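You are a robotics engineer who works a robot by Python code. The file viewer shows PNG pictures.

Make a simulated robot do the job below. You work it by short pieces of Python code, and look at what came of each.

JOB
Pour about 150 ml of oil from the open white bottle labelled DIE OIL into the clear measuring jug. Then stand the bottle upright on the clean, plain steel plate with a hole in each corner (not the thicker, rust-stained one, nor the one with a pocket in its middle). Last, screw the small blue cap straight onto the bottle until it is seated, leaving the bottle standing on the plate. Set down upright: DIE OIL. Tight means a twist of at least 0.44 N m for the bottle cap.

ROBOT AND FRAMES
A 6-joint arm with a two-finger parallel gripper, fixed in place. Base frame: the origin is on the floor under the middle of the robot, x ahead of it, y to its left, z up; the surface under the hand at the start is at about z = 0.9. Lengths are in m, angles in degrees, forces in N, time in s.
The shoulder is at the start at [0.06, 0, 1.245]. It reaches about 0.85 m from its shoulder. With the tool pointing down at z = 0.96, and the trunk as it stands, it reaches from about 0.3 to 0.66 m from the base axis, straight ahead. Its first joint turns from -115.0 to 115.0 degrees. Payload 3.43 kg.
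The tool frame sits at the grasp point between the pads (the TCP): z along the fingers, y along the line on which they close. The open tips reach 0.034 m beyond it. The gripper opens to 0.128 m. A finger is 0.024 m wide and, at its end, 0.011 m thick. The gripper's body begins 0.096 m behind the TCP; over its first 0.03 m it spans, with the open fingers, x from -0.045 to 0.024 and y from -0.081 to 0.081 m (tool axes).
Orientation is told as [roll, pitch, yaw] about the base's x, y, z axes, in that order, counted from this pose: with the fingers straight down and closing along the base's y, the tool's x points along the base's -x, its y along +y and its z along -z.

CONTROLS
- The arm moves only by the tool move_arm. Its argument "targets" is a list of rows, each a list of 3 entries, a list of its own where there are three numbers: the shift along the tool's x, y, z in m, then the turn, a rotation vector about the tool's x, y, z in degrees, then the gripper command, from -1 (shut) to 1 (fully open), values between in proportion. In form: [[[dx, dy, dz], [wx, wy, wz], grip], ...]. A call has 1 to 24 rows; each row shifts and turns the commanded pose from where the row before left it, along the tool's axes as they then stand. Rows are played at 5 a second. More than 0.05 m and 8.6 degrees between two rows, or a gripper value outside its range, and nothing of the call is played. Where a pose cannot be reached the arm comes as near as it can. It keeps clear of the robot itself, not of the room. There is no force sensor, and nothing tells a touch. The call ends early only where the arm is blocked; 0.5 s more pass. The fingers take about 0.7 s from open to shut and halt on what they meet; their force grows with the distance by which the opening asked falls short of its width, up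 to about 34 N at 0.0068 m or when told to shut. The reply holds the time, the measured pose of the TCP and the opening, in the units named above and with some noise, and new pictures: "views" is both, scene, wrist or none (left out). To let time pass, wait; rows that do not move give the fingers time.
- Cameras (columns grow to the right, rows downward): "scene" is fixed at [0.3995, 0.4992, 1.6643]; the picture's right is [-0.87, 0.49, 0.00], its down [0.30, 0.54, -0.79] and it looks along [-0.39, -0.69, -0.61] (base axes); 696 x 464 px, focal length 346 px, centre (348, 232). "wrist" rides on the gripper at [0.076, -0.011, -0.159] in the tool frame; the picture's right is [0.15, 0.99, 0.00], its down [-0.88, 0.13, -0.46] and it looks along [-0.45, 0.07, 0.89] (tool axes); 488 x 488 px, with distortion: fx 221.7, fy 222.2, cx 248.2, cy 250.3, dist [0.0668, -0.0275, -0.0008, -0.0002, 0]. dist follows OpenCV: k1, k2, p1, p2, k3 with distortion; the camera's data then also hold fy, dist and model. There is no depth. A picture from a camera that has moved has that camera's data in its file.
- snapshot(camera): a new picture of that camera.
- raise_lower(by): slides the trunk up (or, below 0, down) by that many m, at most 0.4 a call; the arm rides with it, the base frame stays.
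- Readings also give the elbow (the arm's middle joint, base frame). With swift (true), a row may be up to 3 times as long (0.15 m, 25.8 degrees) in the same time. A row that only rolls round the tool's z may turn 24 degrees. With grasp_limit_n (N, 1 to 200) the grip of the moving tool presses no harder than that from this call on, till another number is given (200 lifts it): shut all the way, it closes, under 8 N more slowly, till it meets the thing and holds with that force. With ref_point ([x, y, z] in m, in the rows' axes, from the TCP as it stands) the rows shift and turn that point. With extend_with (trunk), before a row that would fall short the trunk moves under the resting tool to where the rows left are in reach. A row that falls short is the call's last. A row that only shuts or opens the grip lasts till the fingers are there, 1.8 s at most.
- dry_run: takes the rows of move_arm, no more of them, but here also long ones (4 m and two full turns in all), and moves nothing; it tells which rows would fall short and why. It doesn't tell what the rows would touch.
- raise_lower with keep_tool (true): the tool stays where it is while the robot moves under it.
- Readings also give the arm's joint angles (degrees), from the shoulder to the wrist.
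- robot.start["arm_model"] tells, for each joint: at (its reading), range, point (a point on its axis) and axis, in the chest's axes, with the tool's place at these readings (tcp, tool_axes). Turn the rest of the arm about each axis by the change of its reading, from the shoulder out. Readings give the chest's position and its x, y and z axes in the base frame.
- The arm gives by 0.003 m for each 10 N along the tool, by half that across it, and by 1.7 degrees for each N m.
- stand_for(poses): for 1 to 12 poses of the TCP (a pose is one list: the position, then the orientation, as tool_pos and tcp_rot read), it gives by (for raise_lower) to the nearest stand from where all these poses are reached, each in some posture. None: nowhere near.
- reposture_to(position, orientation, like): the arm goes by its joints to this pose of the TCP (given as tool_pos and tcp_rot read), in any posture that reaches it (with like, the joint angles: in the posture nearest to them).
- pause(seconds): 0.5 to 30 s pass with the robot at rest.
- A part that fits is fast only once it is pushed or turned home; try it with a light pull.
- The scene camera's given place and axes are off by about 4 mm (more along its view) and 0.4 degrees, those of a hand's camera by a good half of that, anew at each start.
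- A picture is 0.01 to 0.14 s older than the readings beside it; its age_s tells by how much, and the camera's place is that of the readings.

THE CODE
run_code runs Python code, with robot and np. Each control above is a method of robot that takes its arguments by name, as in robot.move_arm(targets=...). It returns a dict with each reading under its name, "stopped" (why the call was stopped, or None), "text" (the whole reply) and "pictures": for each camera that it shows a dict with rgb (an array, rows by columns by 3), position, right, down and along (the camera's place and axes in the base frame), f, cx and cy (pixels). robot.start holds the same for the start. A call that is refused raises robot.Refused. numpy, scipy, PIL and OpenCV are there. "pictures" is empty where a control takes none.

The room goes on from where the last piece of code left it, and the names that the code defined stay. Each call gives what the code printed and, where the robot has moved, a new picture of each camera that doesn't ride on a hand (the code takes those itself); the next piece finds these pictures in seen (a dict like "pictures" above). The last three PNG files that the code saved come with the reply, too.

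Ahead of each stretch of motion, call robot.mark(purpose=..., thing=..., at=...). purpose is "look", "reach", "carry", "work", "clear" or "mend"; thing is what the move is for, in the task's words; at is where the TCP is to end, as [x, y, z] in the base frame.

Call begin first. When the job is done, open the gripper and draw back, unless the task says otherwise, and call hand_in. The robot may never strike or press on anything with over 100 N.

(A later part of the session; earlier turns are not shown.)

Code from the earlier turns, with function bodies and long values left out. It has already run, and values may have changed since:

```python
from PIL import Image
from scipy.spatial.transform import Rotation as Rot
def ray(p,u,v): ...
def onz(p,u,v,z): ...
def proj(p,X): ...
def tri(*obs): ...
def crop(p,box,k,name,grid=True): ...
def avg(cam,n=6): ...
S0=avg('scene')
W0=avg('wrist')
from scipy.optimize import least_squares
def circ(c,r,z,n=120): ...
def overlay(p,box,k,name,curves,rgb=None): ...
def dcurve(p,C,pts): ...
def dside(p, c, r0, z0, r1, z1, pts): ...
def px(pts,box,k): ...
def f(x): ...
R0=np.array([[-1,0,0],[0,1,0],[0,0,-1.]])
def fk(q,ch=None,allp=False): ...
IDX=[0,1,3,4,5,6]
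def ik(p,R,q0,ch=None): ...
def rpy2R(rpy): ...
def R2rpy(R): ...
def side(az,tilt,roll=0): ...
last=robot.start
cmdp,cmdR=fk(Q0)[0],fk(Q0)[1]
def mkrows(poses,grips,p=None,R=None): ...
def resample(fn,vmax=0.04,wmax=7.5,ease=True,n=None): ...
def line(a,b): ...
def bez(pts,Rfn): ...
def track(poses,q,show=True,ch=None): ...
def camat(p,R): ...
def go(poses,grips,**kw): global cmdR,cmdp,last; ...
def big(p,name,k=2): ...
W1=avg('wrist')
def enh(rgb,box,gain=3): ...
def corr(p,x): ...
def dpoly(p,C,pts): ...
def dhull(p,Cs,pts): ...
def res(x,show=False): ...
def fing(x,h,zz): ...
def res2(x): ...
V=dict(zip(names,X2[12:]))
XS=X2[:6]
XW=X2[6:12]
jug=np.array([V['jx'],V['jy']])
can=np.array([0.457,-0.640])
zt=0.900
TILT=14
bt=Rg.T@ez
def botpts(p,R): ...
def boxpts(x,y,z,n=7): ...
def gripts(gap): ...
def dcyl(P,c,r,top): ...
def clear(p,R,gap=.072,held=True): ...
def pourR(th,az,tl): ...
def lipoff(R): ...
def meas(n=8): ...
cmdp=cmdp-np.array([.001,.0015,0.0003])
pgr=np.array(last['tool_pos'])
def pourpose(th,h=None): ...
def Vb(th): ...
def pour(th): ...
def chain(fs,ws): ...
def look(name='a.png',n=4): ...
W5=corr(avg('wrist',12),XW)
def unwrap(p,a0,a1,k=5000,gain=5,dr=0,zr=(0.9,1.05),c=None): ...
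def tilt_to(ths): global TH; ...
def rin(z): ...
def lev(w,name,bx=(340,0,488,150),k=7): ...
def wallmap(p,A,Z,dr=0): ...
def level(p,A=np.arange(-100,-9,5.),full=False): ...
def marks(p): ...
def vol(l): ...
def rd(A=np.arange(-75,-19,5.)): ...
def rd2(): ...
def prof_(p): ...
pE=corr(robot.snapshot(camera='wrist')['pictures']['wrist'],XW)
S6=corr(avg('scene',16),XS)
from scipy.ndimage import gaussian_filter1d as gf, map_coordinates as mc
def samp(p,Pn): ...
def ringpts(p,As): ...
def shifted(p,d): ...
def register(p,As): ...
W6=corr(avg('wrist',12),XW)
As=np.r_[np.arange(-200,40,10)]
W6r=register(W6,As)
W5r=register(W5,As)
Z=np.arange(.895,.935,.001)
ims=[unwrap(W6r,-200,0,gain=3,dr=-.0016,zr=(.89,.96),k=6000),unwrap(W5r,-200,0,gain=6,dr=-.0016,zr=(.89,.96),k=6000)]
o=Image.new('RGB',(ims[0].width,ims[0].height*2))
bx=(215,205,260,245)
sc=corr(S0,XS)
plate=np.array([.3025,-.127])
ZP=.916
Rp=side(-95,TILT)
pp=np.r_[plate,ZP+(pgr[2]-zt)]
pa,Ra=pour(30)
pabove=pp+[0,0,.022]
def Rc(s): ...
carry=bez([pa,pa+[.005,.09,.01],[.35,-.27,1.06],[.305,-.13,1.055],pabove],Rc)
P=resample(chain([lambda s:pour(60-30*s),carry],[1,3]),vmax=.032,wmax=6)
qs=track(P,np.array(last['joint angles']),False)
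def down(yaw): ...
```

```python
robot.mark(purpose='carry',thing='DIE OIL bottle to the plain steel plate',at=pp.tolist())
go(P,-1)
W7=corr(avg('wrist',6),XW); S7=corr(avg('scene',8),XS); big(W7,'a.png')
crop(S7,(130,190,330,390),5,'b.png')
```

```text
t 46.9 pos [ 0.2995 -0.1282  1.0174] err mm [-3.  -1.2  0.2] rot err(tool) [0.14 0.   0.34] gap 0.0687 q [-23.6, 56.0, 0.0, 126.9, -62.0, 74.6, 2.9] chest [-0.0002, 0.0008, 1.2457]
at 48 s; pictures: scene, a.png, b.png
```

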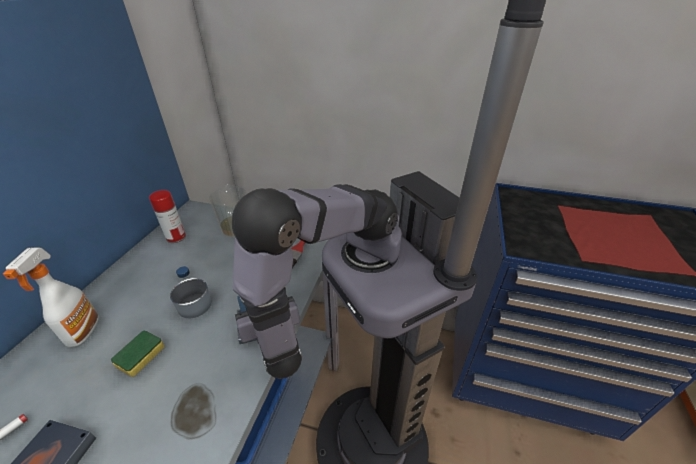

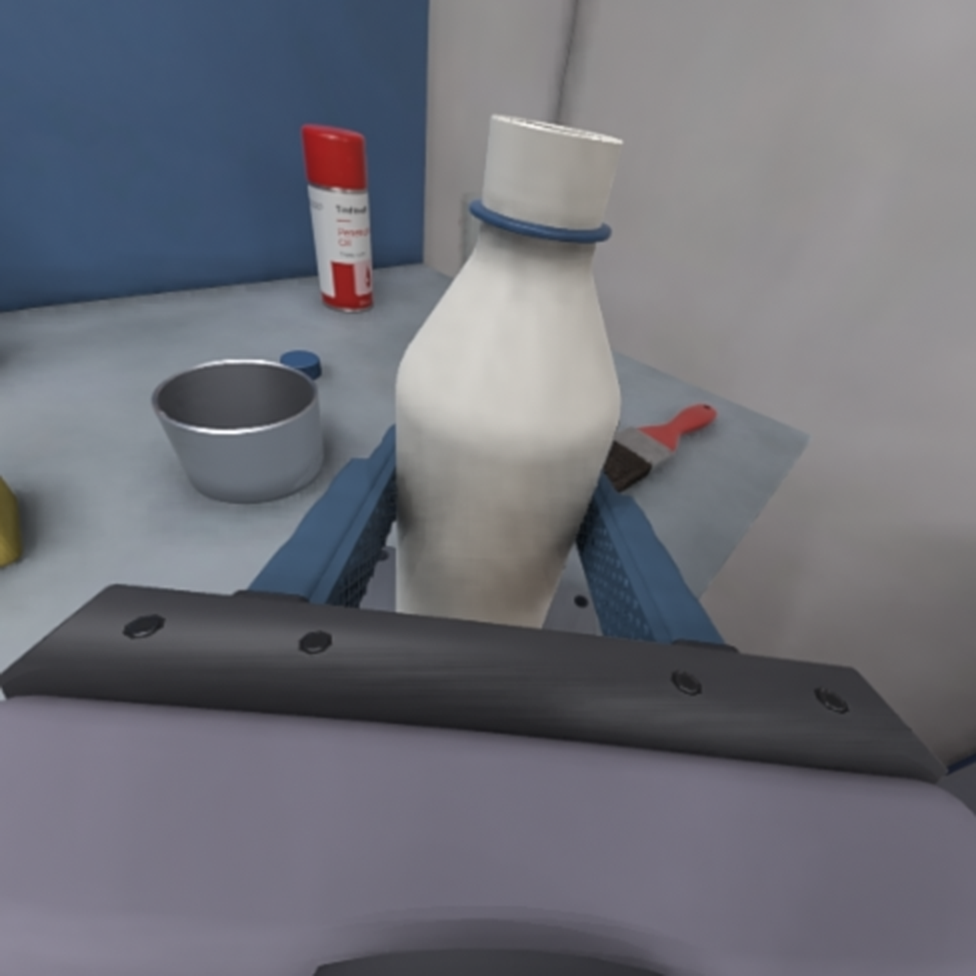

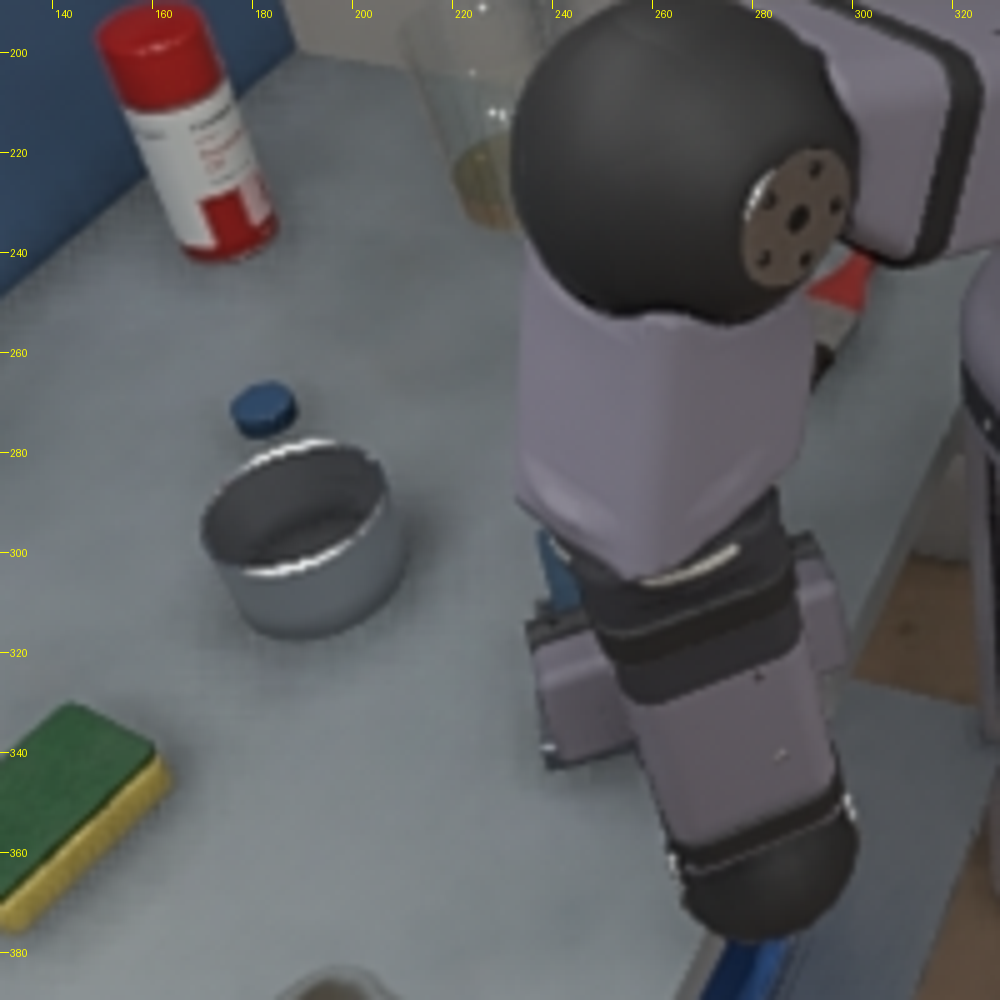

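```python
crop(W7,(180,260,310,320),8,'a.png')
print(tri((W7,192.3,277.3),(sc,239.3,310.8),(corr(W0,XW),296.5,276.5)),tri((W7,290,300.4),(sc,284.7,301)))
mp=np.array(last['tool_pos'])
def botcurves(c,z0): return [circ(c,.0152,z0+.1875),circ(c,.0175,z0+.169),circ(c,.036,z0+.12),circ(c,.036,z0+.05)]
overlay(W7,(170,40,340,320),4,'b.png',botcurves(mp[:2],mp[2]-(pgr[2]-zt)))
crop(W7,(225,45,325,135),10,'c.png')
```

```text
(array([ 0.3512, -0.1803,  0.9178]), [0.0013, 0.0013, 0.0002]) (array([ 0.2335, -0.1493,  0.922 ]), [0.0, 0.0])
at 48 s; pictures: a.png, b.png, c.png
```

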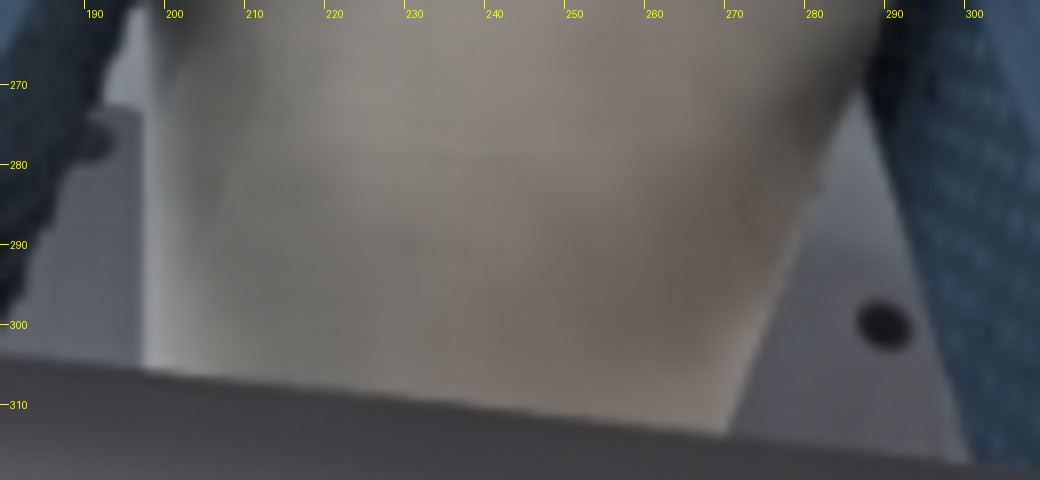

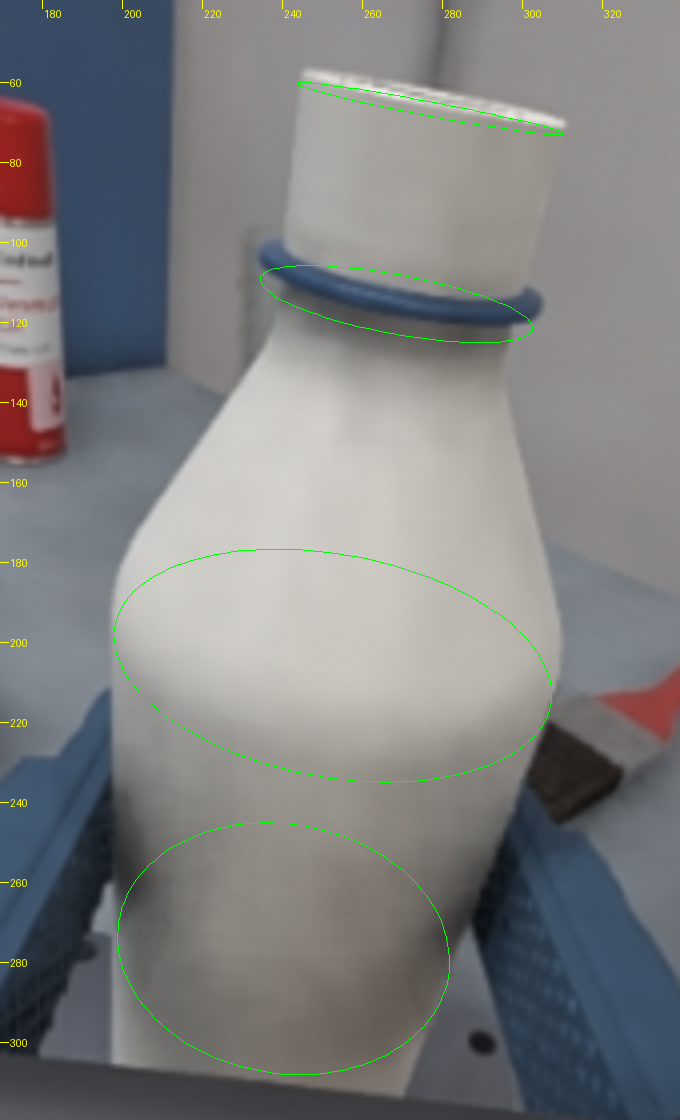

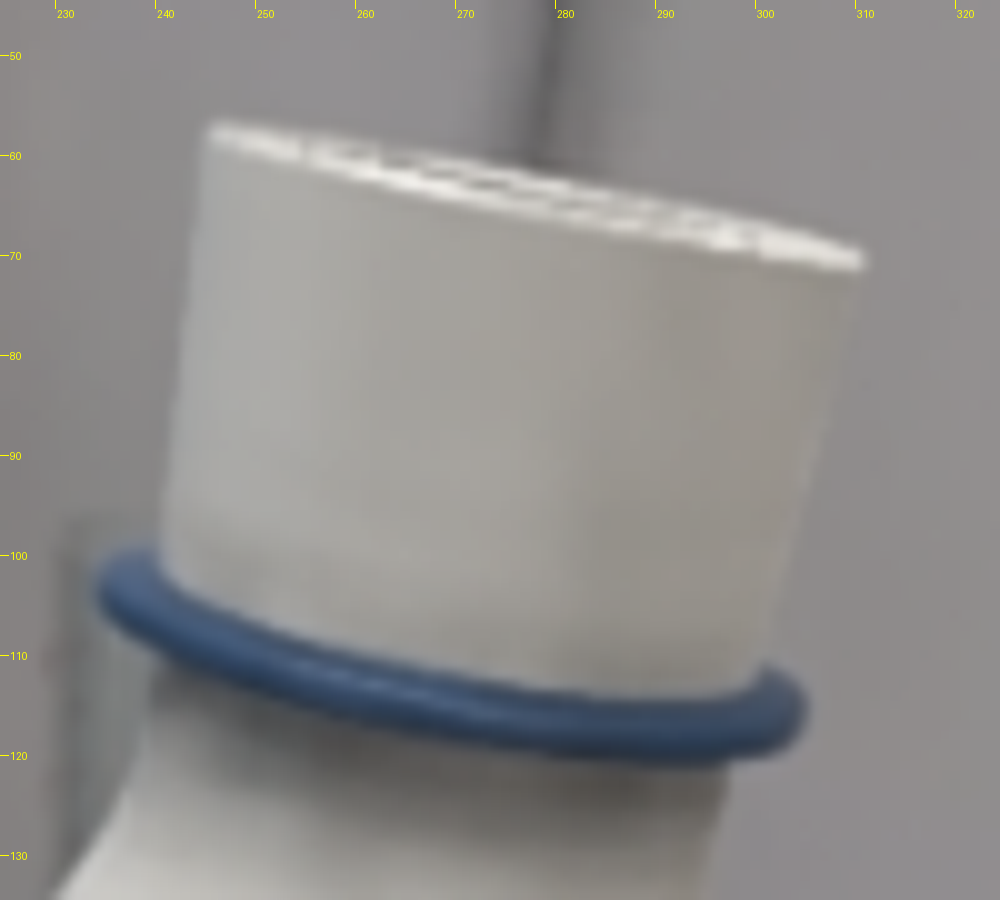

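```python
go([(np.r_[plate,z],Rp) for z in (1.011,1.005,1.000,.997,.9955)],-1)
W8=corr(avg('wrist',4),XW); crop(W8,(170,40,340,320),4,'a.png')
print(tri((W8,0,0),(W7,0,0))[0]*0, W8['position'])
```

```text
t 49.0 pos [ 0.3036 -0.1284  1.0005] err mm [ 1.1 -1.4  5. ] rot err(tool) [0.11 0.2  0.05] gap 0.0687 q [-23.5, 60.0, 0.0, 124.0, -62.5, 74.3, 3.7] chest [-0.0004, 0.001, 1.2459]
[ 0. -0.  0.] [0.3224 0.003  1.1126]
at 49 s; pictures: scene, a.png
```

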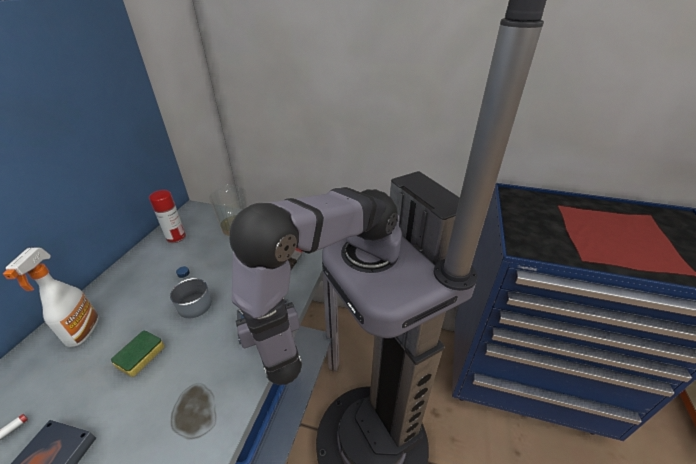

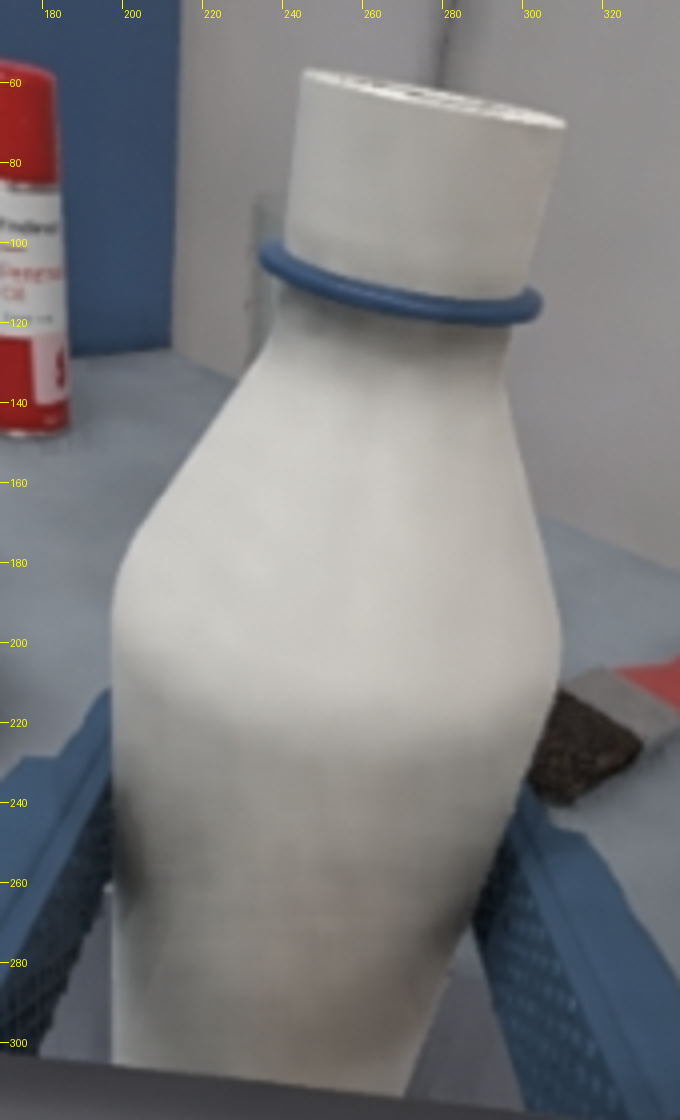

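```python
pset=np.array(last['tool_pos']); botP=pset[:2].copy(); ZP=.921; ZM=ZP+.1875
cap=np.array([V['cx'],V['cy']]); Rcap=down(88); phov=np.r_[cap,0.985]
p0=np.r_[cmdp[:2],1.000]; sl=line((p0,Rp),(phov,Rcap))
path=bez([p0,p0+[.006,.07,.06],p0+[.03,.09,.25],[.44,-.16,1.26],[.464,-.42,1.12],phov],lambda s:sl(np.clip((s-.05)/.8,0,1))[1])
P=resample(path,vmax=.042,wmax=7.5)
G=np.interp(np.arange(len(P)),[0,8,15],[1,1,-.05])
qs=track(P,np.array(last['joint angles']),False)
for (p,R),q,g_ in zip(P,qs,G):
    A=p+gripts((g_+1)*.064)@R.T
    print(p.round(3),R[:,2].round(2),q[IDX].round(0),'bottle',round(min(dcyl(A,botP,.037,ZP+.15),dcyl(A,botP,.025,ZM)),3),'cup',round(dcyl(A,np.array([.458,-.285]),.05,.96),3),'can',round(dcyl(A,can,.034,1.072),3))
print(len(P),robot.dry_run(targets=mkrows(P,G))['text'])
```

```text
[ 0.303 -0.118  1.008] [-0.08 -0.97 -0.24] [-25.  58. 124. -60.  75.   2.] bottle 0.026 cup 0.104 can 0.451
[ 0.306 -0.102  1.031] [-0.08 -0.95 -0.29] [-27.  51. 127. -57.  74.  -2.] bottle 0.026 cup 0.124 can 0.466
[ 0.313 -0.088  1.068] [-0.08 -0.91 -0.41] [-27.  38. 130. -54.  73. -11.] bottle 0.021 cup 0.152 can 0.48
[ 0.324 -0.083  1.106] [-0.07 -0.85 -0.52] [-25.  25. 131. -51.  72. -22.] bottle 0.017 cup 0.176 can 0.485
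[ 0.339 -0.088  1.14 ] [-0.06 -0.78 -0.62] [-20.  15. 130. -49.  71. -34.] bottle 0.014 cup 0.195 can 0.482
[ 0.356 -0.105  1.166] [-0.05 -0.7  -0.71] [-13.   8. 127. -46.  69. -47.] bottle 0.026 cup 0.205 can 0.47
[ 0.375 -0.134  1.183] [-0.04 -0.6  -0.8 ] [ -3.   6. 122. -41.  65. -61.] bottle 0.041 cup 0.206 can 0.447
[ 0.394 -0.169  1.188] [-0.04 -0.51 -0.86] [  7.   7. 115. -35.  61. -75.] bottle 0.048 cup 0.2 can 0.416
[ 0.409 -0.205  1.184] [-0.03 -0.42 -0.91] [ 16.  11. 109. -29.  58. -88.] bottle 0.067 cup 0.189 can 0.382
[ 0.422 -0.242  1.173] [-0.02 -0.33 -0.94] [ 23.  16. 102. -22.  57. -99.] bottle 0.096 cup 0.176 can 0.347
[ 0.434 -0.277  1.157] [-0.02 -0.25 -0.97] [  29.   23.   94.  -16.   58. -109.] bottle 0.127 cup 0.161 can 0.313
[ 0.443 -0.311  1.138] [-0.01 -0.17 -0.98] [  35.   30.   85.  -10.   60. -118.] bottle 0.154 cup 0.142 can 0.279
[ 0.45  -0.343  1.115] [-0.01 -0.1  -1.  ] [  39.   39.   75.   -5.   63. -125.] bottle 0.176 cup 0.12 can 0.249
[ 0.456 -0.373  1.089] [-0.   -0.02 -1.  ] [  43.   49.   63.   -1.   68. -131.] bottle 0.198 cup 0.101 can 0.216
[ 0.46  -0.399  1.059] [-0.  0. -1.] [  45.   57.   53.    0.   70. -133.] bottle 0.215 cup 0.085 can 0.174
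[ 0.463 -0.419  1.024] [-0.  0. -1.] [  46.   65.   44.    0.   71. -134.] bottle 0.225 cup 0.08 can 0.134
[ 0.464 -0.429  0.997] [-0.  0. -1.] [  47.   70.   39.    0.   71. -135.] bottle 0.229 cup 0.083 can 0.108
[ 0.464 -0.43   0.985] [-0.  0. -1.] [  47.   72.   38.    0.   70. -135.] bottle 0.23 cup 0.084 can 0.099
18 every row is in reach
at 49 s; pictures: scene
```

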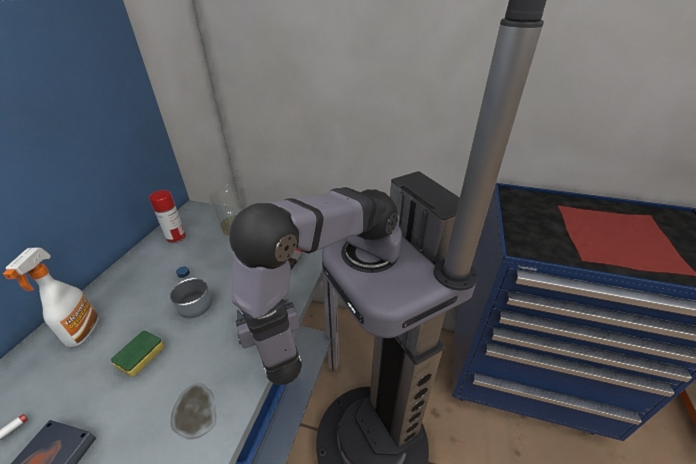

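```python
path=bez([p0,p0+[.006,.08,.06],p0+[-.005,.10,.28],[.44,-.16,1.25],[.464,-.42,1.12],phov],lambda s:sl(np.clip((s-.05)/.8,0,1))[1])
P=resample(path,vmax=.042,wmax=7.5); G=np.interp(np.arange(len(P)),[0,8,15],[1,1,-.05])
print([round(min(dcyl(p+gripts((g_+1)*.064)@R.T,botP,.037,ZP+.15),dcyl(p+gripts((g_+1)*.064)@R.T,botP,.025,ZM)),3) for (p,R),g_ in zip(P,G)])
robot.mark(purpose='clear',thing='DIE OIL bottle',at=P[4][0].tolist())
go([(p0,Rp),(p0,Rp)],[-1,1])
W9=corr(avg('wrist',4),XW); p9=np.array(last['tool_pos'])
overlay(W9,(150,40,360,320),3,'a.png',botcurves(botP,ZP))
```

```text
[0.026, 0.025, 0.027, 0.029, 0.029, 0.034, 0.048, 0.052, 0.065, 0.091, 0.122, 0.149, 0.173, 0.195, 0.214, 0.224, 0.229, 0.23]
t 49.7 pos [ 0.3024 -0.1273  0.998 ] err mm [-0.1 -0.3 -2. ] rot err(tool) [0.12 0.2  0.17] gap 0.128 q [-23.6, 60.1, 0.0, 124.2, -62.5, 74.2, 4.1] chest [-0.0002, 0.0009, 1.2456]
at 50 s; pictures: scene, a.png
```

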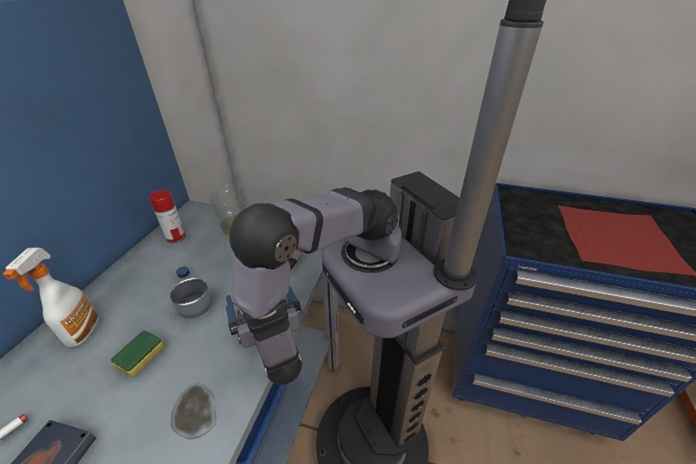

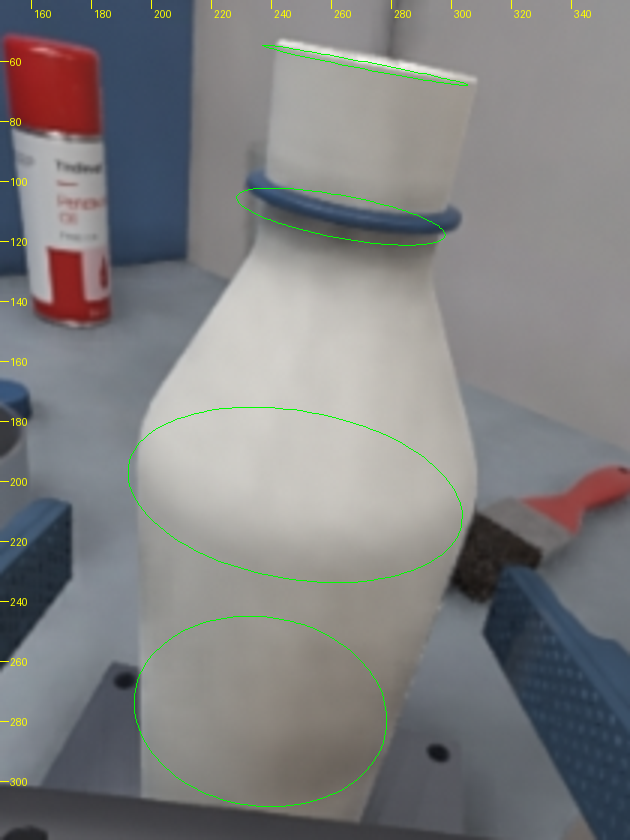

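```python
robot.mark(purpose='reach',thing='small blue cap',at=[*cap.tolist(),0.936])
go(P,G)
W10=corr(avg('wrist',8),XW); S10=corr(avg('scene',8),XS); big(W10,'a.png')
overlay(W10,(210,170,290,250),11,'b.png',[circ(cap,.0181,.9),circ(cap,.0181,.9125)])
overlay(S10,(215,230,305,350),8,'c.png',botcurves(botP,ZP)+[circ(botP,.036,ZP+.002)])
```

```text
t 53.6 pos [ 0.464  -0.4289  0.9832] err mm [ 0.2  1.3 -1.8] rot err(tool) [0.1 0.  0.1] gap 0.0608 q [46.7, 71.4, 0.0, 39.0, -0.1, 69.5, -134.5] chest [-0.0003, 0.0011, 1.2457]
at 54 s; pictures: scene, a.png, b.png, c.png
```

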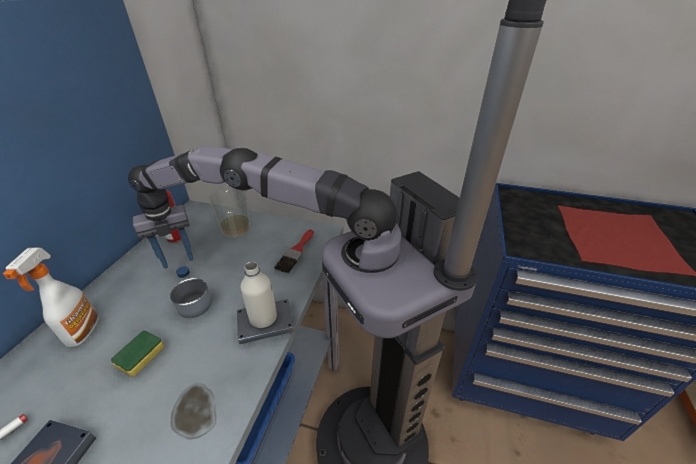

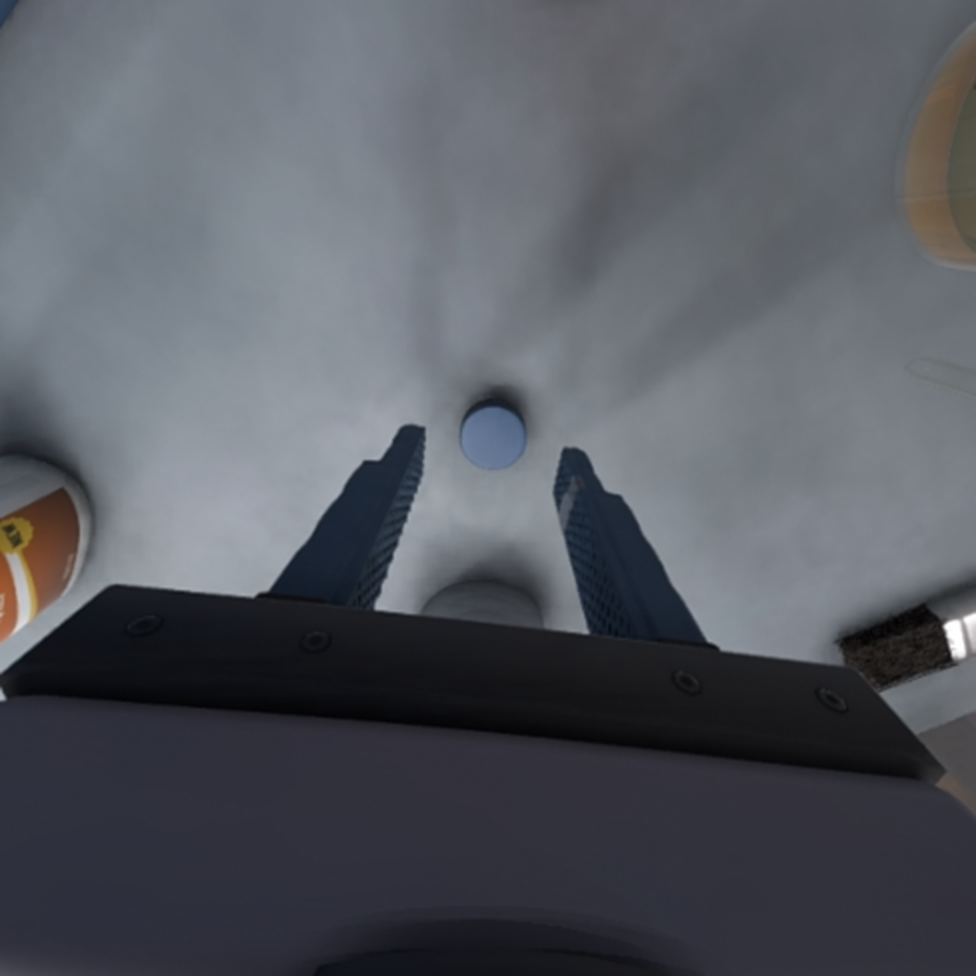

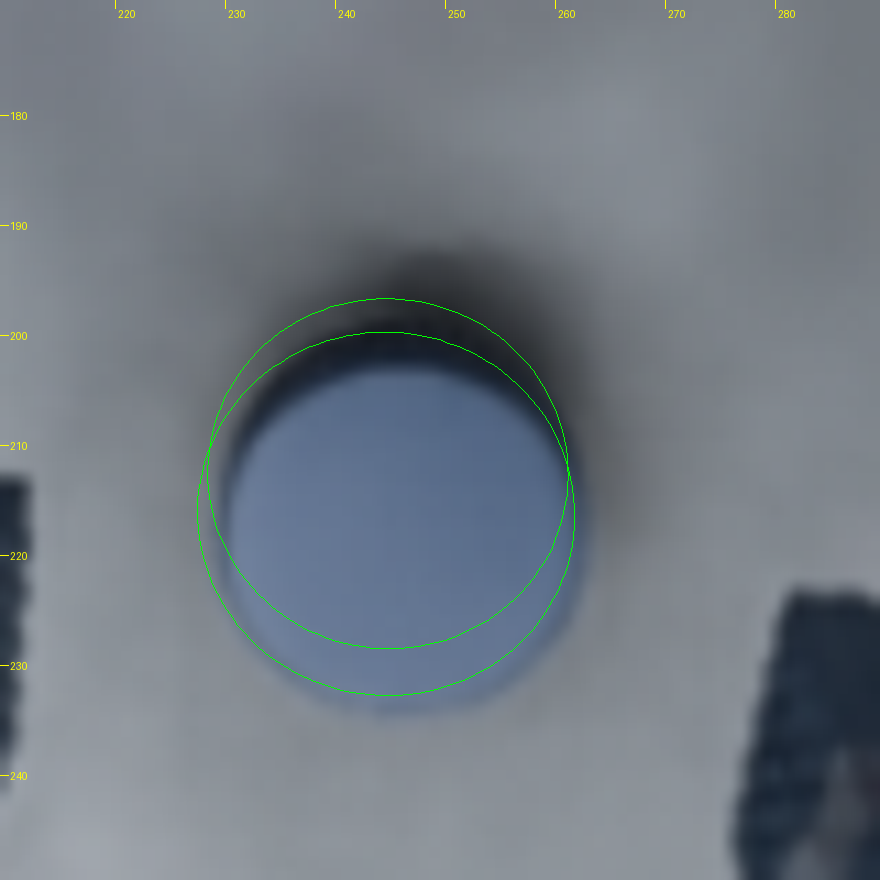

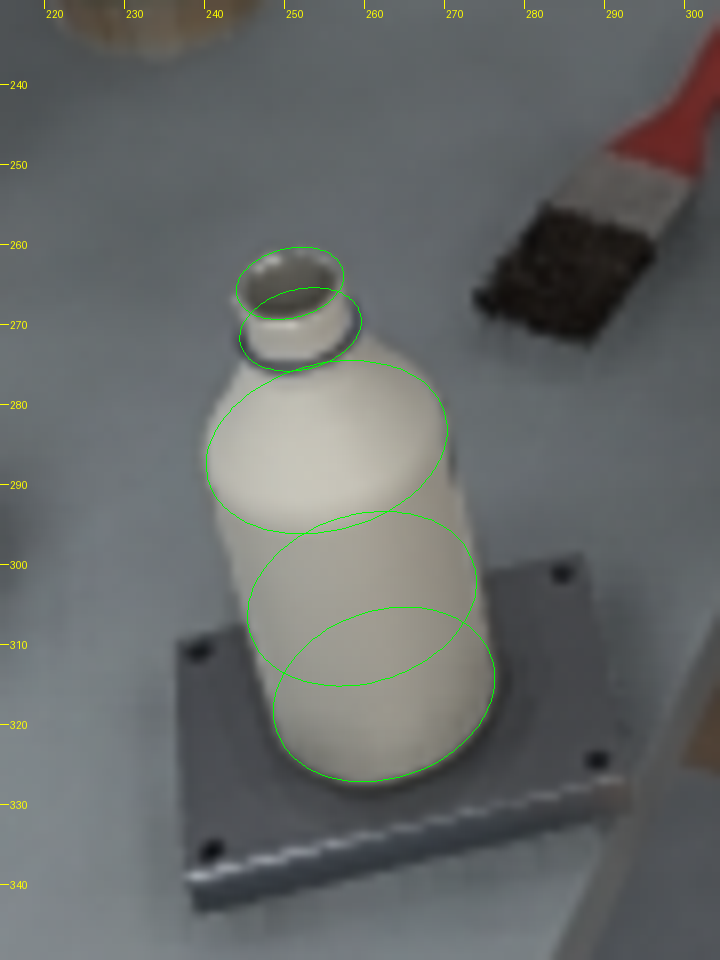

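```python
crop(pE,(400,290,470,350),13,'a.png'); crop(W7,(130,165,170,200),20,'b.png'); crop(enh(W10['rgb'],(420,0,488,150),2),(420,0,488,150),6,'c.png')
print(onz(W10,246.2,218.5,.914),onz(W10,246.2,218.5,.917), tri((W10,246.2,218.5),(corr(W1,XW),209.6,284.2),(corr(W0,XW),208.5,294.2),(sc,182.2,269.8),(W7,149.8,179.5)))
```

```text
[ 0.462  -0.4291  0.914 ] [ 0.4621 -0.4301  0.917 ] (array([ 0.4623, -0.4294,  0.9128]), [0.0008, 0.0011, 0.0032, 0.0003, 0.0021])
at 54 s; pictures: a.png, b.png, c.png
```

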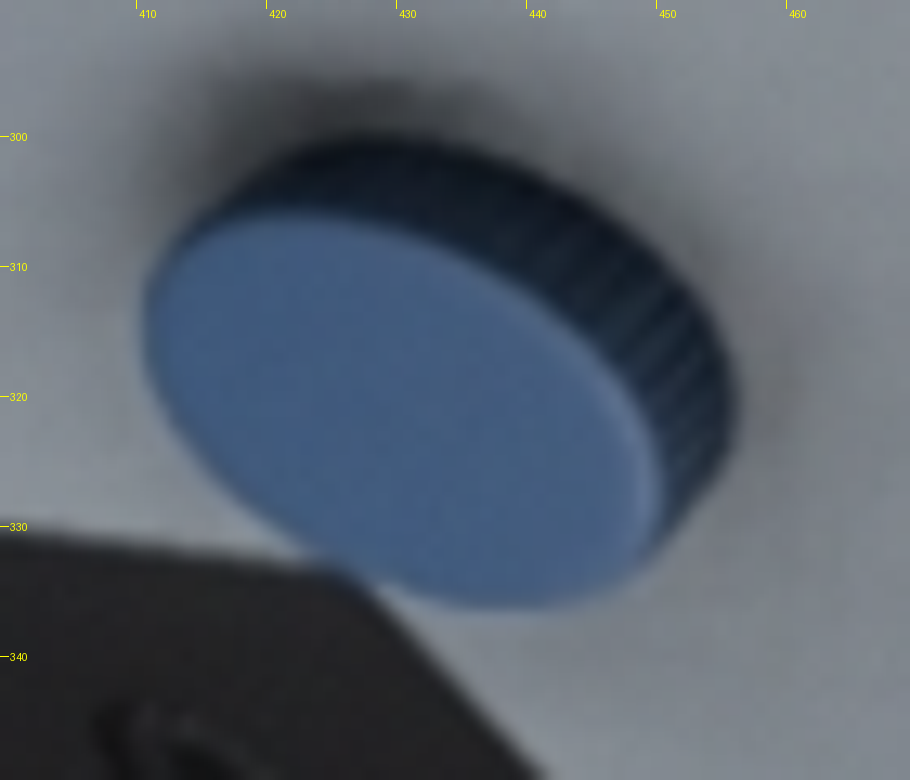

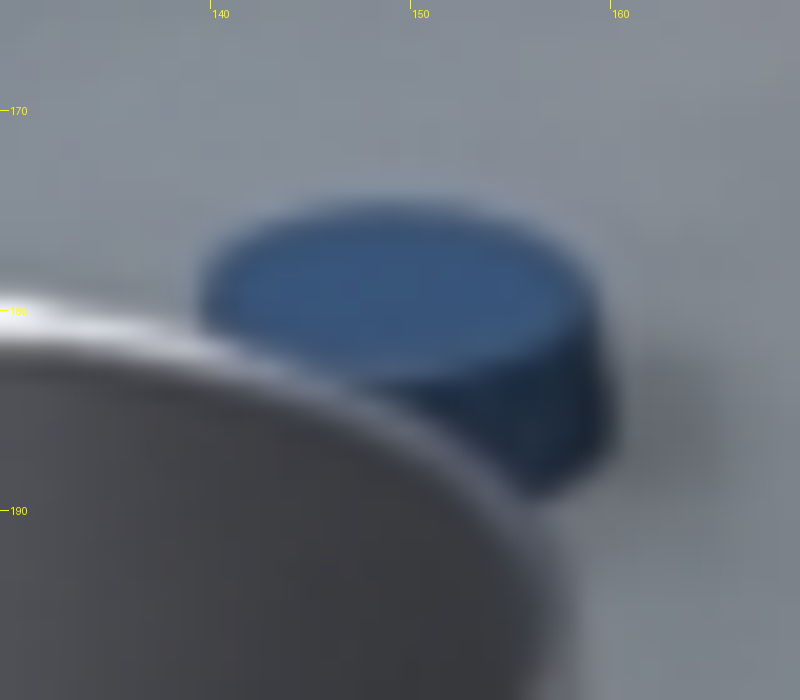

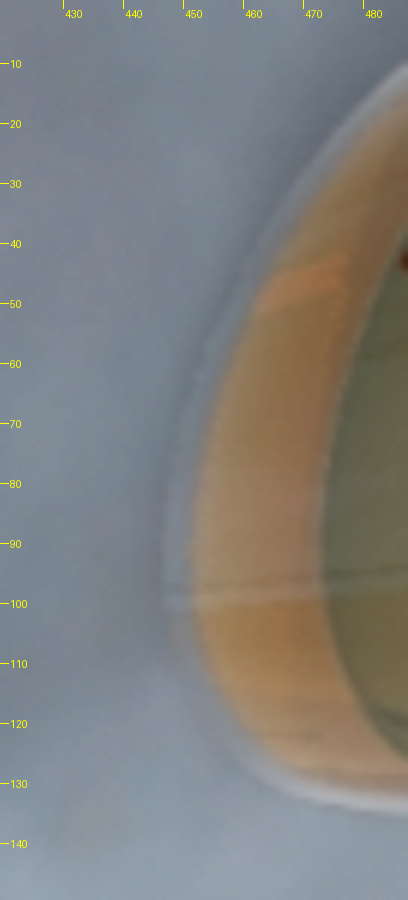

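```python
Z=np.arange(.892,.935,.001); im,ok=wallmap(W10,np.arange(-2,14,2.),Z)
print(((Z-.9)*1000).round().astype(int).tolist()); print((im[...,0]-im[...,2]).mean(1).round().astype(int).tolist()); print(im[...,0].mean(1).round().astype(int).tolist())
top=px([(143,310),(175,245),(240,212),(330,212),(450,250),(570,330),(650,440),(663,510),(630,570),(560,602),(460,607),(230,490),(165,400)],(400,290),13)
bt_=px([(290,152),(370,133),(480,150),(600,205),(700,295),(738,400)],(400,290),13)
def f(x): return np.r_[dpoly(pE,circ(x[:2],x[2],x[3]),top),dpoly(pE,circ(x[:2],x[2]+.0003,.9),bt_)]
r=least_squares(f,[.462,-.429,.018,.914],x_scale=.001); print(r.x,r.fun.round(1))
```

```text
[-8, -7, -6, -5, -4, -3, -2, -1, 0, 1, 2, 3, 4, 5, 6, 7, 8, 9, 10, 11, 12, 13, 14, 15, 16, 17, 18, 19, 20, 21, 22, 23, 24, 25, 26, 27, 28, 29, 30, 31, 32, 33, 34, 35]
[-10, -10, -10, -9, -9, -9, -8, -8, -6, -3, 3, 10, 17, 22, 26, 29, 31, 32, 33, 33, 34, 35, 35, 36, 36, 36, 36, 35, 34, 33, 31, 30, 28, 24, 20, 15, 13, 12, 11, 9, 7, 5, 3, 0]
[91, 91, 90, 89, 89, 90, 91, 92, 92, 93, 95, 99, 102, 105, 107, 107, 107, 106, 106, 105, 105, 105, 104, 104, 104, 103, 102, 101, 100, 98, 96, 94, 93, 91, 88, 83, 79, 68, 60, 50, 39, 27, 15, 1]
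[ 0.4648 -0.4277  0.0176  0.9148] [-0.1  0.2  0.3  0.1 -0.2 -0.3 -0.1  0.2  0.1 -0.1  0.2 -0.  -0.3 -0.2
  0.1 -0.  -0.   0.1 -0.1]
at 54 s; pictures: none, as the robot has not moved
```

```python
for a in (-10,0,10,20,30):
    im,ok=wallmap(W10,np.array([a-1.,a,a+1]),Z); print(a,np.where(ok.all(1),(im[...,0]-im[...,2]).mean(1).round(),-99).astype(int).tolist())
cap=np.array([.4622,-.4294])
go([(np.r_[cap+(phov[:2]-cap)*k,z],Rcap) for k,z in ((.7,.976),(.3,.961),(0,.948),(0,.940),(0,.9375))],[-.08,-.12,-.16,-.2,-.2])
W11=corr(avg('wrist',8),XW)
overlay(W11,(200,185,300,275),9,'a.png',[circ(cap,.0176,.9),circ(cap,.0176,.915)])
```

```text
-10 [-10, -10, -10, -9, -9, -8, -7, -6, -5, -4, -2, 1, 5, 10, 15, 20, 23, 25, 27, 28, 28, 28, 29, 30, 30, 30, 29, 27, 27, 26, 26, -99, -99, -99, -99, -99, -99, -99, -99, -99, -99, -99, -99, -99]
0 [-10, -9, -9, -9, -8, -9, -8, -8, -7, -5, -1, 6, 14, 22, 28, 32, 34, 35, 37, 37, 38, 39, 40, 40, 40, 40, 39, 37, 34, 31, 30, 29, 28, 26, 23, 19, 17, -99, -99, -99, -99, -99, -99, -99]
10 [-10, -10, -10, -9, -9, -9, -9, -8, -5, -1, 6, 14, 20, 24, 26, 28, 29, 30, 31, 32, 32, 33, 34, 34, 34, 34, 35, 35, 34, 34, 32, 30, 27, 23, 17, 13, 12, 12, 13, 14, 15, 15, -99, -99]
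20 [-9, -9, -8, -8, -8, -8, -7, -6, -2, 4, 11, 17, 22, 24, 26, 28, 28, 29, 31, 31, 31, 32, 32, 33, 33, 33, 33, 33, 32, 32, 30, 28, 23, 17, 12, 10, 11, 12, 13, 13, 13, 14, 14, 15]
30 [-8, -8, -7, -7, -7, -6, -5, -3, 4, 10, 16, 20, 23, 25, 26, 28, 28, 29, 29, 29, 29, 30, 30, 30, 30, 31, 31, 30, 29, 28, 25, 22, 17, 11, 9, 10, 11, 12, 13, 13, 13, 14, 14, 15]
t 55.5 pos [ 0.4625 -0.4299  0.9355] err mm [ 0.3 -0.5 -2. ] rot err(tool) [0.1 0.  0.1] gap 0.0512 q [46.9, 77.1, 0.0, 36.8, -0.1, 66.1, -134.6] chest [-0.0002, 0.001, 1.2457]
at 56 s; pictures: scene, a.png
```

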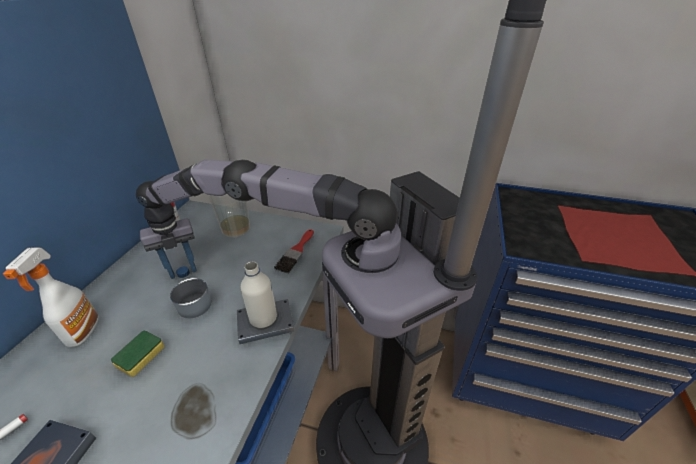

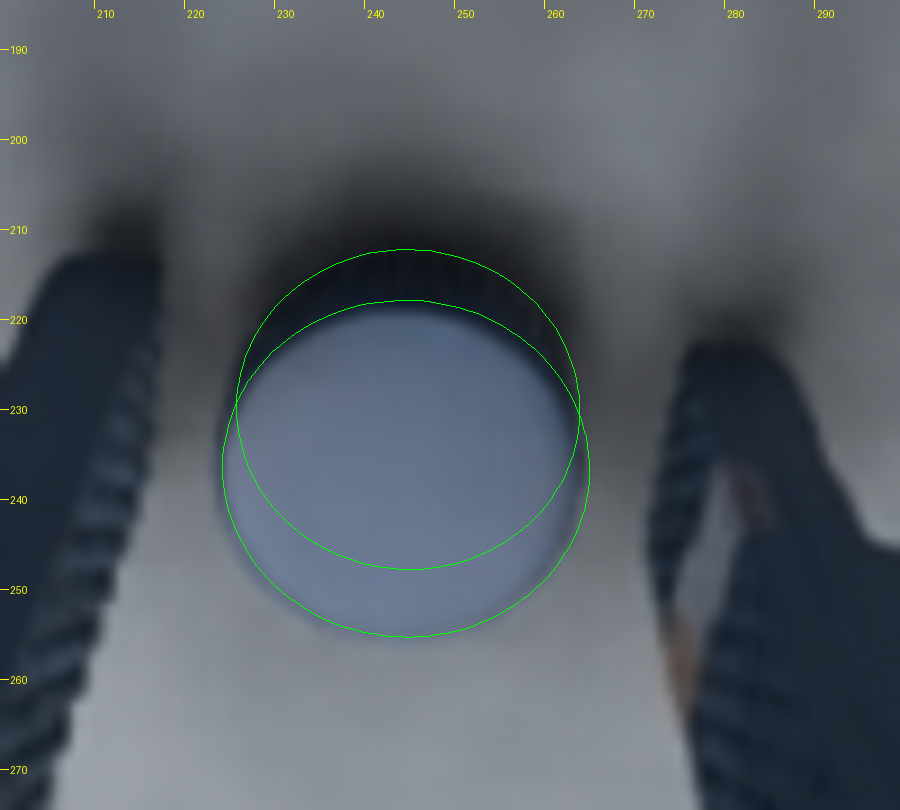

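```python
go([(cmdp,cmdR)],-1)
W12=corr(avg('wrist',8),XW); pc=np.array(last['tool_pos'])
overlay(W12,(200,185,300,275),9,'a.png',[circ(pc[:2],.0176,.9),circ(pc[:2],.0176,.915)])
# neck position from the release picture
crop(W9,(225,40,325,130),10,'b.png')
```

```text
t 56.1 pos [ 0.4624 -0.43    0.9354] err mm [ 0.2 -0.6 -2.1] rot err(tool) [0.1 0.  0.1] gap 0.0343 q [46.9, 77.1, 0.0, 36.9, -0.1, 66.0, -134.6] chest [-0.0002, 0.001, 1.2457]
at 56 s; pictures: scene, a.png, b.png
```

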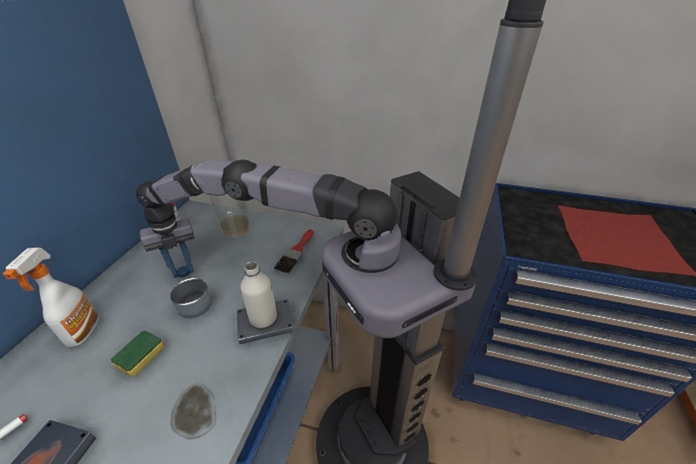

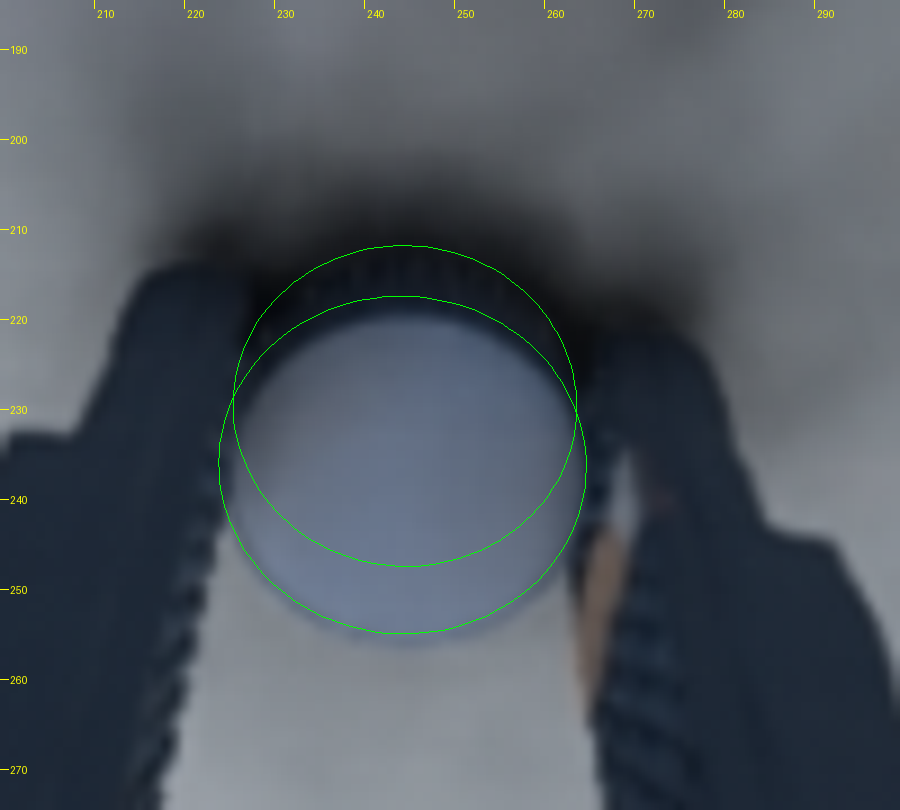

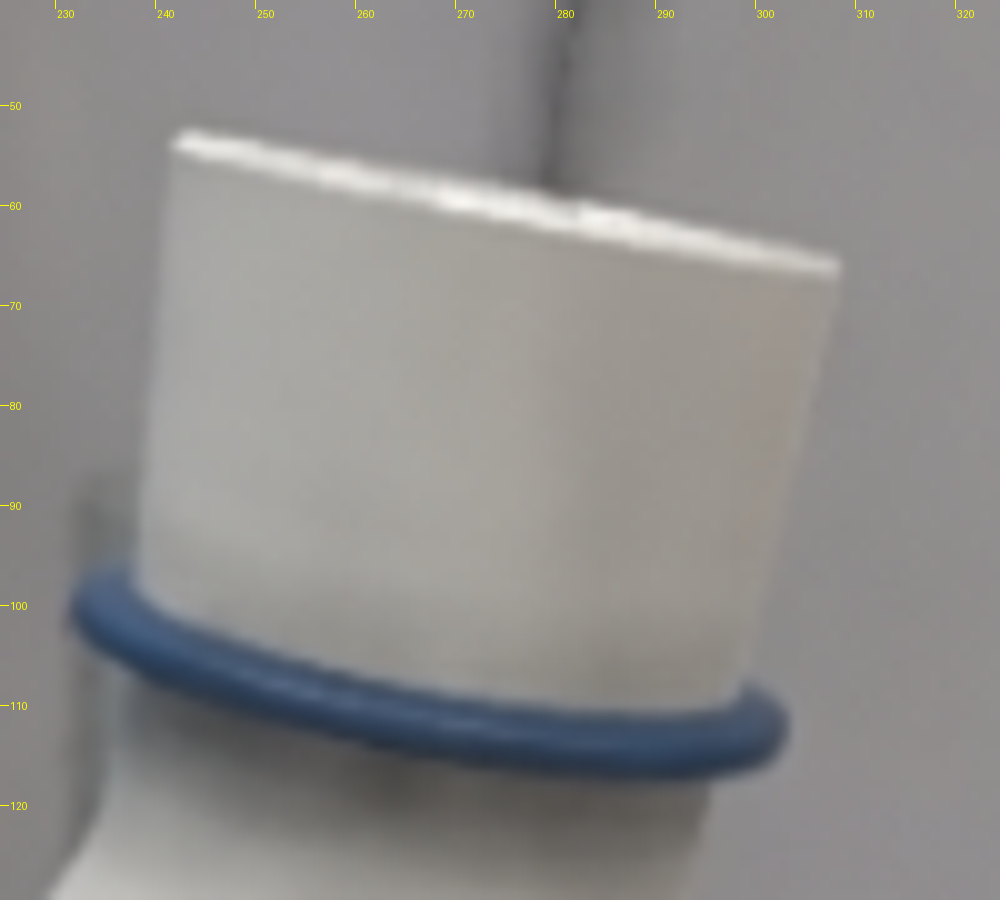

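```python
botP=np.array([.3027,-.1277]); ZM=1.109
Rb=down(139); ph=np.r_[botP,1.170]; sl=line((cmdp,cmdR),(ph,Rb))
P=resample(bez([cmdp,cmdp+[0,0,.09],[.43,-.33,1.2],[.31,-.15,1.215],ph],lambda s:sl(np.clip((s-.1)/.8,0,1))[1]),vmax=.038,wmax=7)
qs=track(P,np.array(last['joint angles']),False)
for (p,R),q in zip(P,qs):
    A=p+gripts(.035)@R.T; print(p.round(3),q[IDX].round(0),round(min(dcyl(A,botP,.037,ZP+.15),dcyl(A,botP,.025,ZM)),3),round(dcyl(A,np.array([.458,-.285]),.05,.96),3))
d=robot.dry_run(targets=mkrows(P,-1)); print(d['text'])
if 'every row' in d['text']:
    robot.mark(purpose='carry',thing='small blue cap to the DIE OIL bottle',at=[*botP.tolist(),1.138])
    go(P,-1)
    W13=corr(avg('wrist',8),XW); big(W13,'a.png'); p13=np.array(last['tool_pos'])
    overlay(W13,(195,165,300,275),9,'b.png',[circ(botP,.0152,ZM),circ(botP,.0178,ZM-.0175),circ(p13[:2],.0176,p13[2]-.0204)])
```

```text
[ 0.462 -0.429  0.948] [  47.   75.   38.    0.   67. -135.] 0.229 0.082
[ 0.46  -0.424  0.974] [  47.   70.   43.    0.   67. -135.] 0.224 0.078
[ 0.456 -0.413  1.008] [  46.   63.   51.    0.   66. -139.] 0.219 0.068
[ 0.449 -0.397  1.04 ] [  46.   56.   59.    0.   66. -143.] 0.215 0.067
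[ 0.44  -0.377  1.07 ] [  45.   49.   66.    0.   65. -146.] 0.209 0.08
[ 0.429 -0.355  1.096] [  44.   42.   74.    0.   65. -149.] 0.201 0.102
[ 0.417 -0.331  1.12 ] [  43.   35.   81.    0.   65. -152.] 0.181 0.126
[ 0.403 -0.305  1.141] [  42.   28.   88.    0.   64. -155.] 0.157 0.147
[ 0.388 -0.277  1.159] [  40.   21.   94.    0.   64. -158.] 0.134 0.165
[ 0.371 -0.248  1.173] [  39.   15.  101.    0.   64. -160.] 0.106 0.18
[ 0.354 -0.217  1.183] [  37.    8.  107.    0.   64. -163.] 0.077 0.197
[ 0.336 -0.186  1.189] [  34.    2.  114.    0.   64. -165.] 0.054 0.216
[ 0.317 -0.155  1.187] [  31.   -4.  121.    0.   63. -168.] 0.044 0.233
[ 0.306 -0.134  1.178] [  29.   -7.  126.    0.   61. -168.] 0.035 0.239
[ 0.303 -0.128  1.17 ] [  28.   -8.  128.    0.   59. -167.] 0.027 0.237
every row is in reach
t 59.6 pos [ 0.3018 -0.127   1.1694] err mm [-0.9  0.7 -0.6] rot err(tool) [0.1 0.1 0.2] gap 0.0343 q [27.8, -8.0, 0.0, 128.5, 0.1, 59.4, -166.8] chest [-0.0004, 0.001, 1.2457]
at 60 s; pictures: scene, a.png, b.png
```

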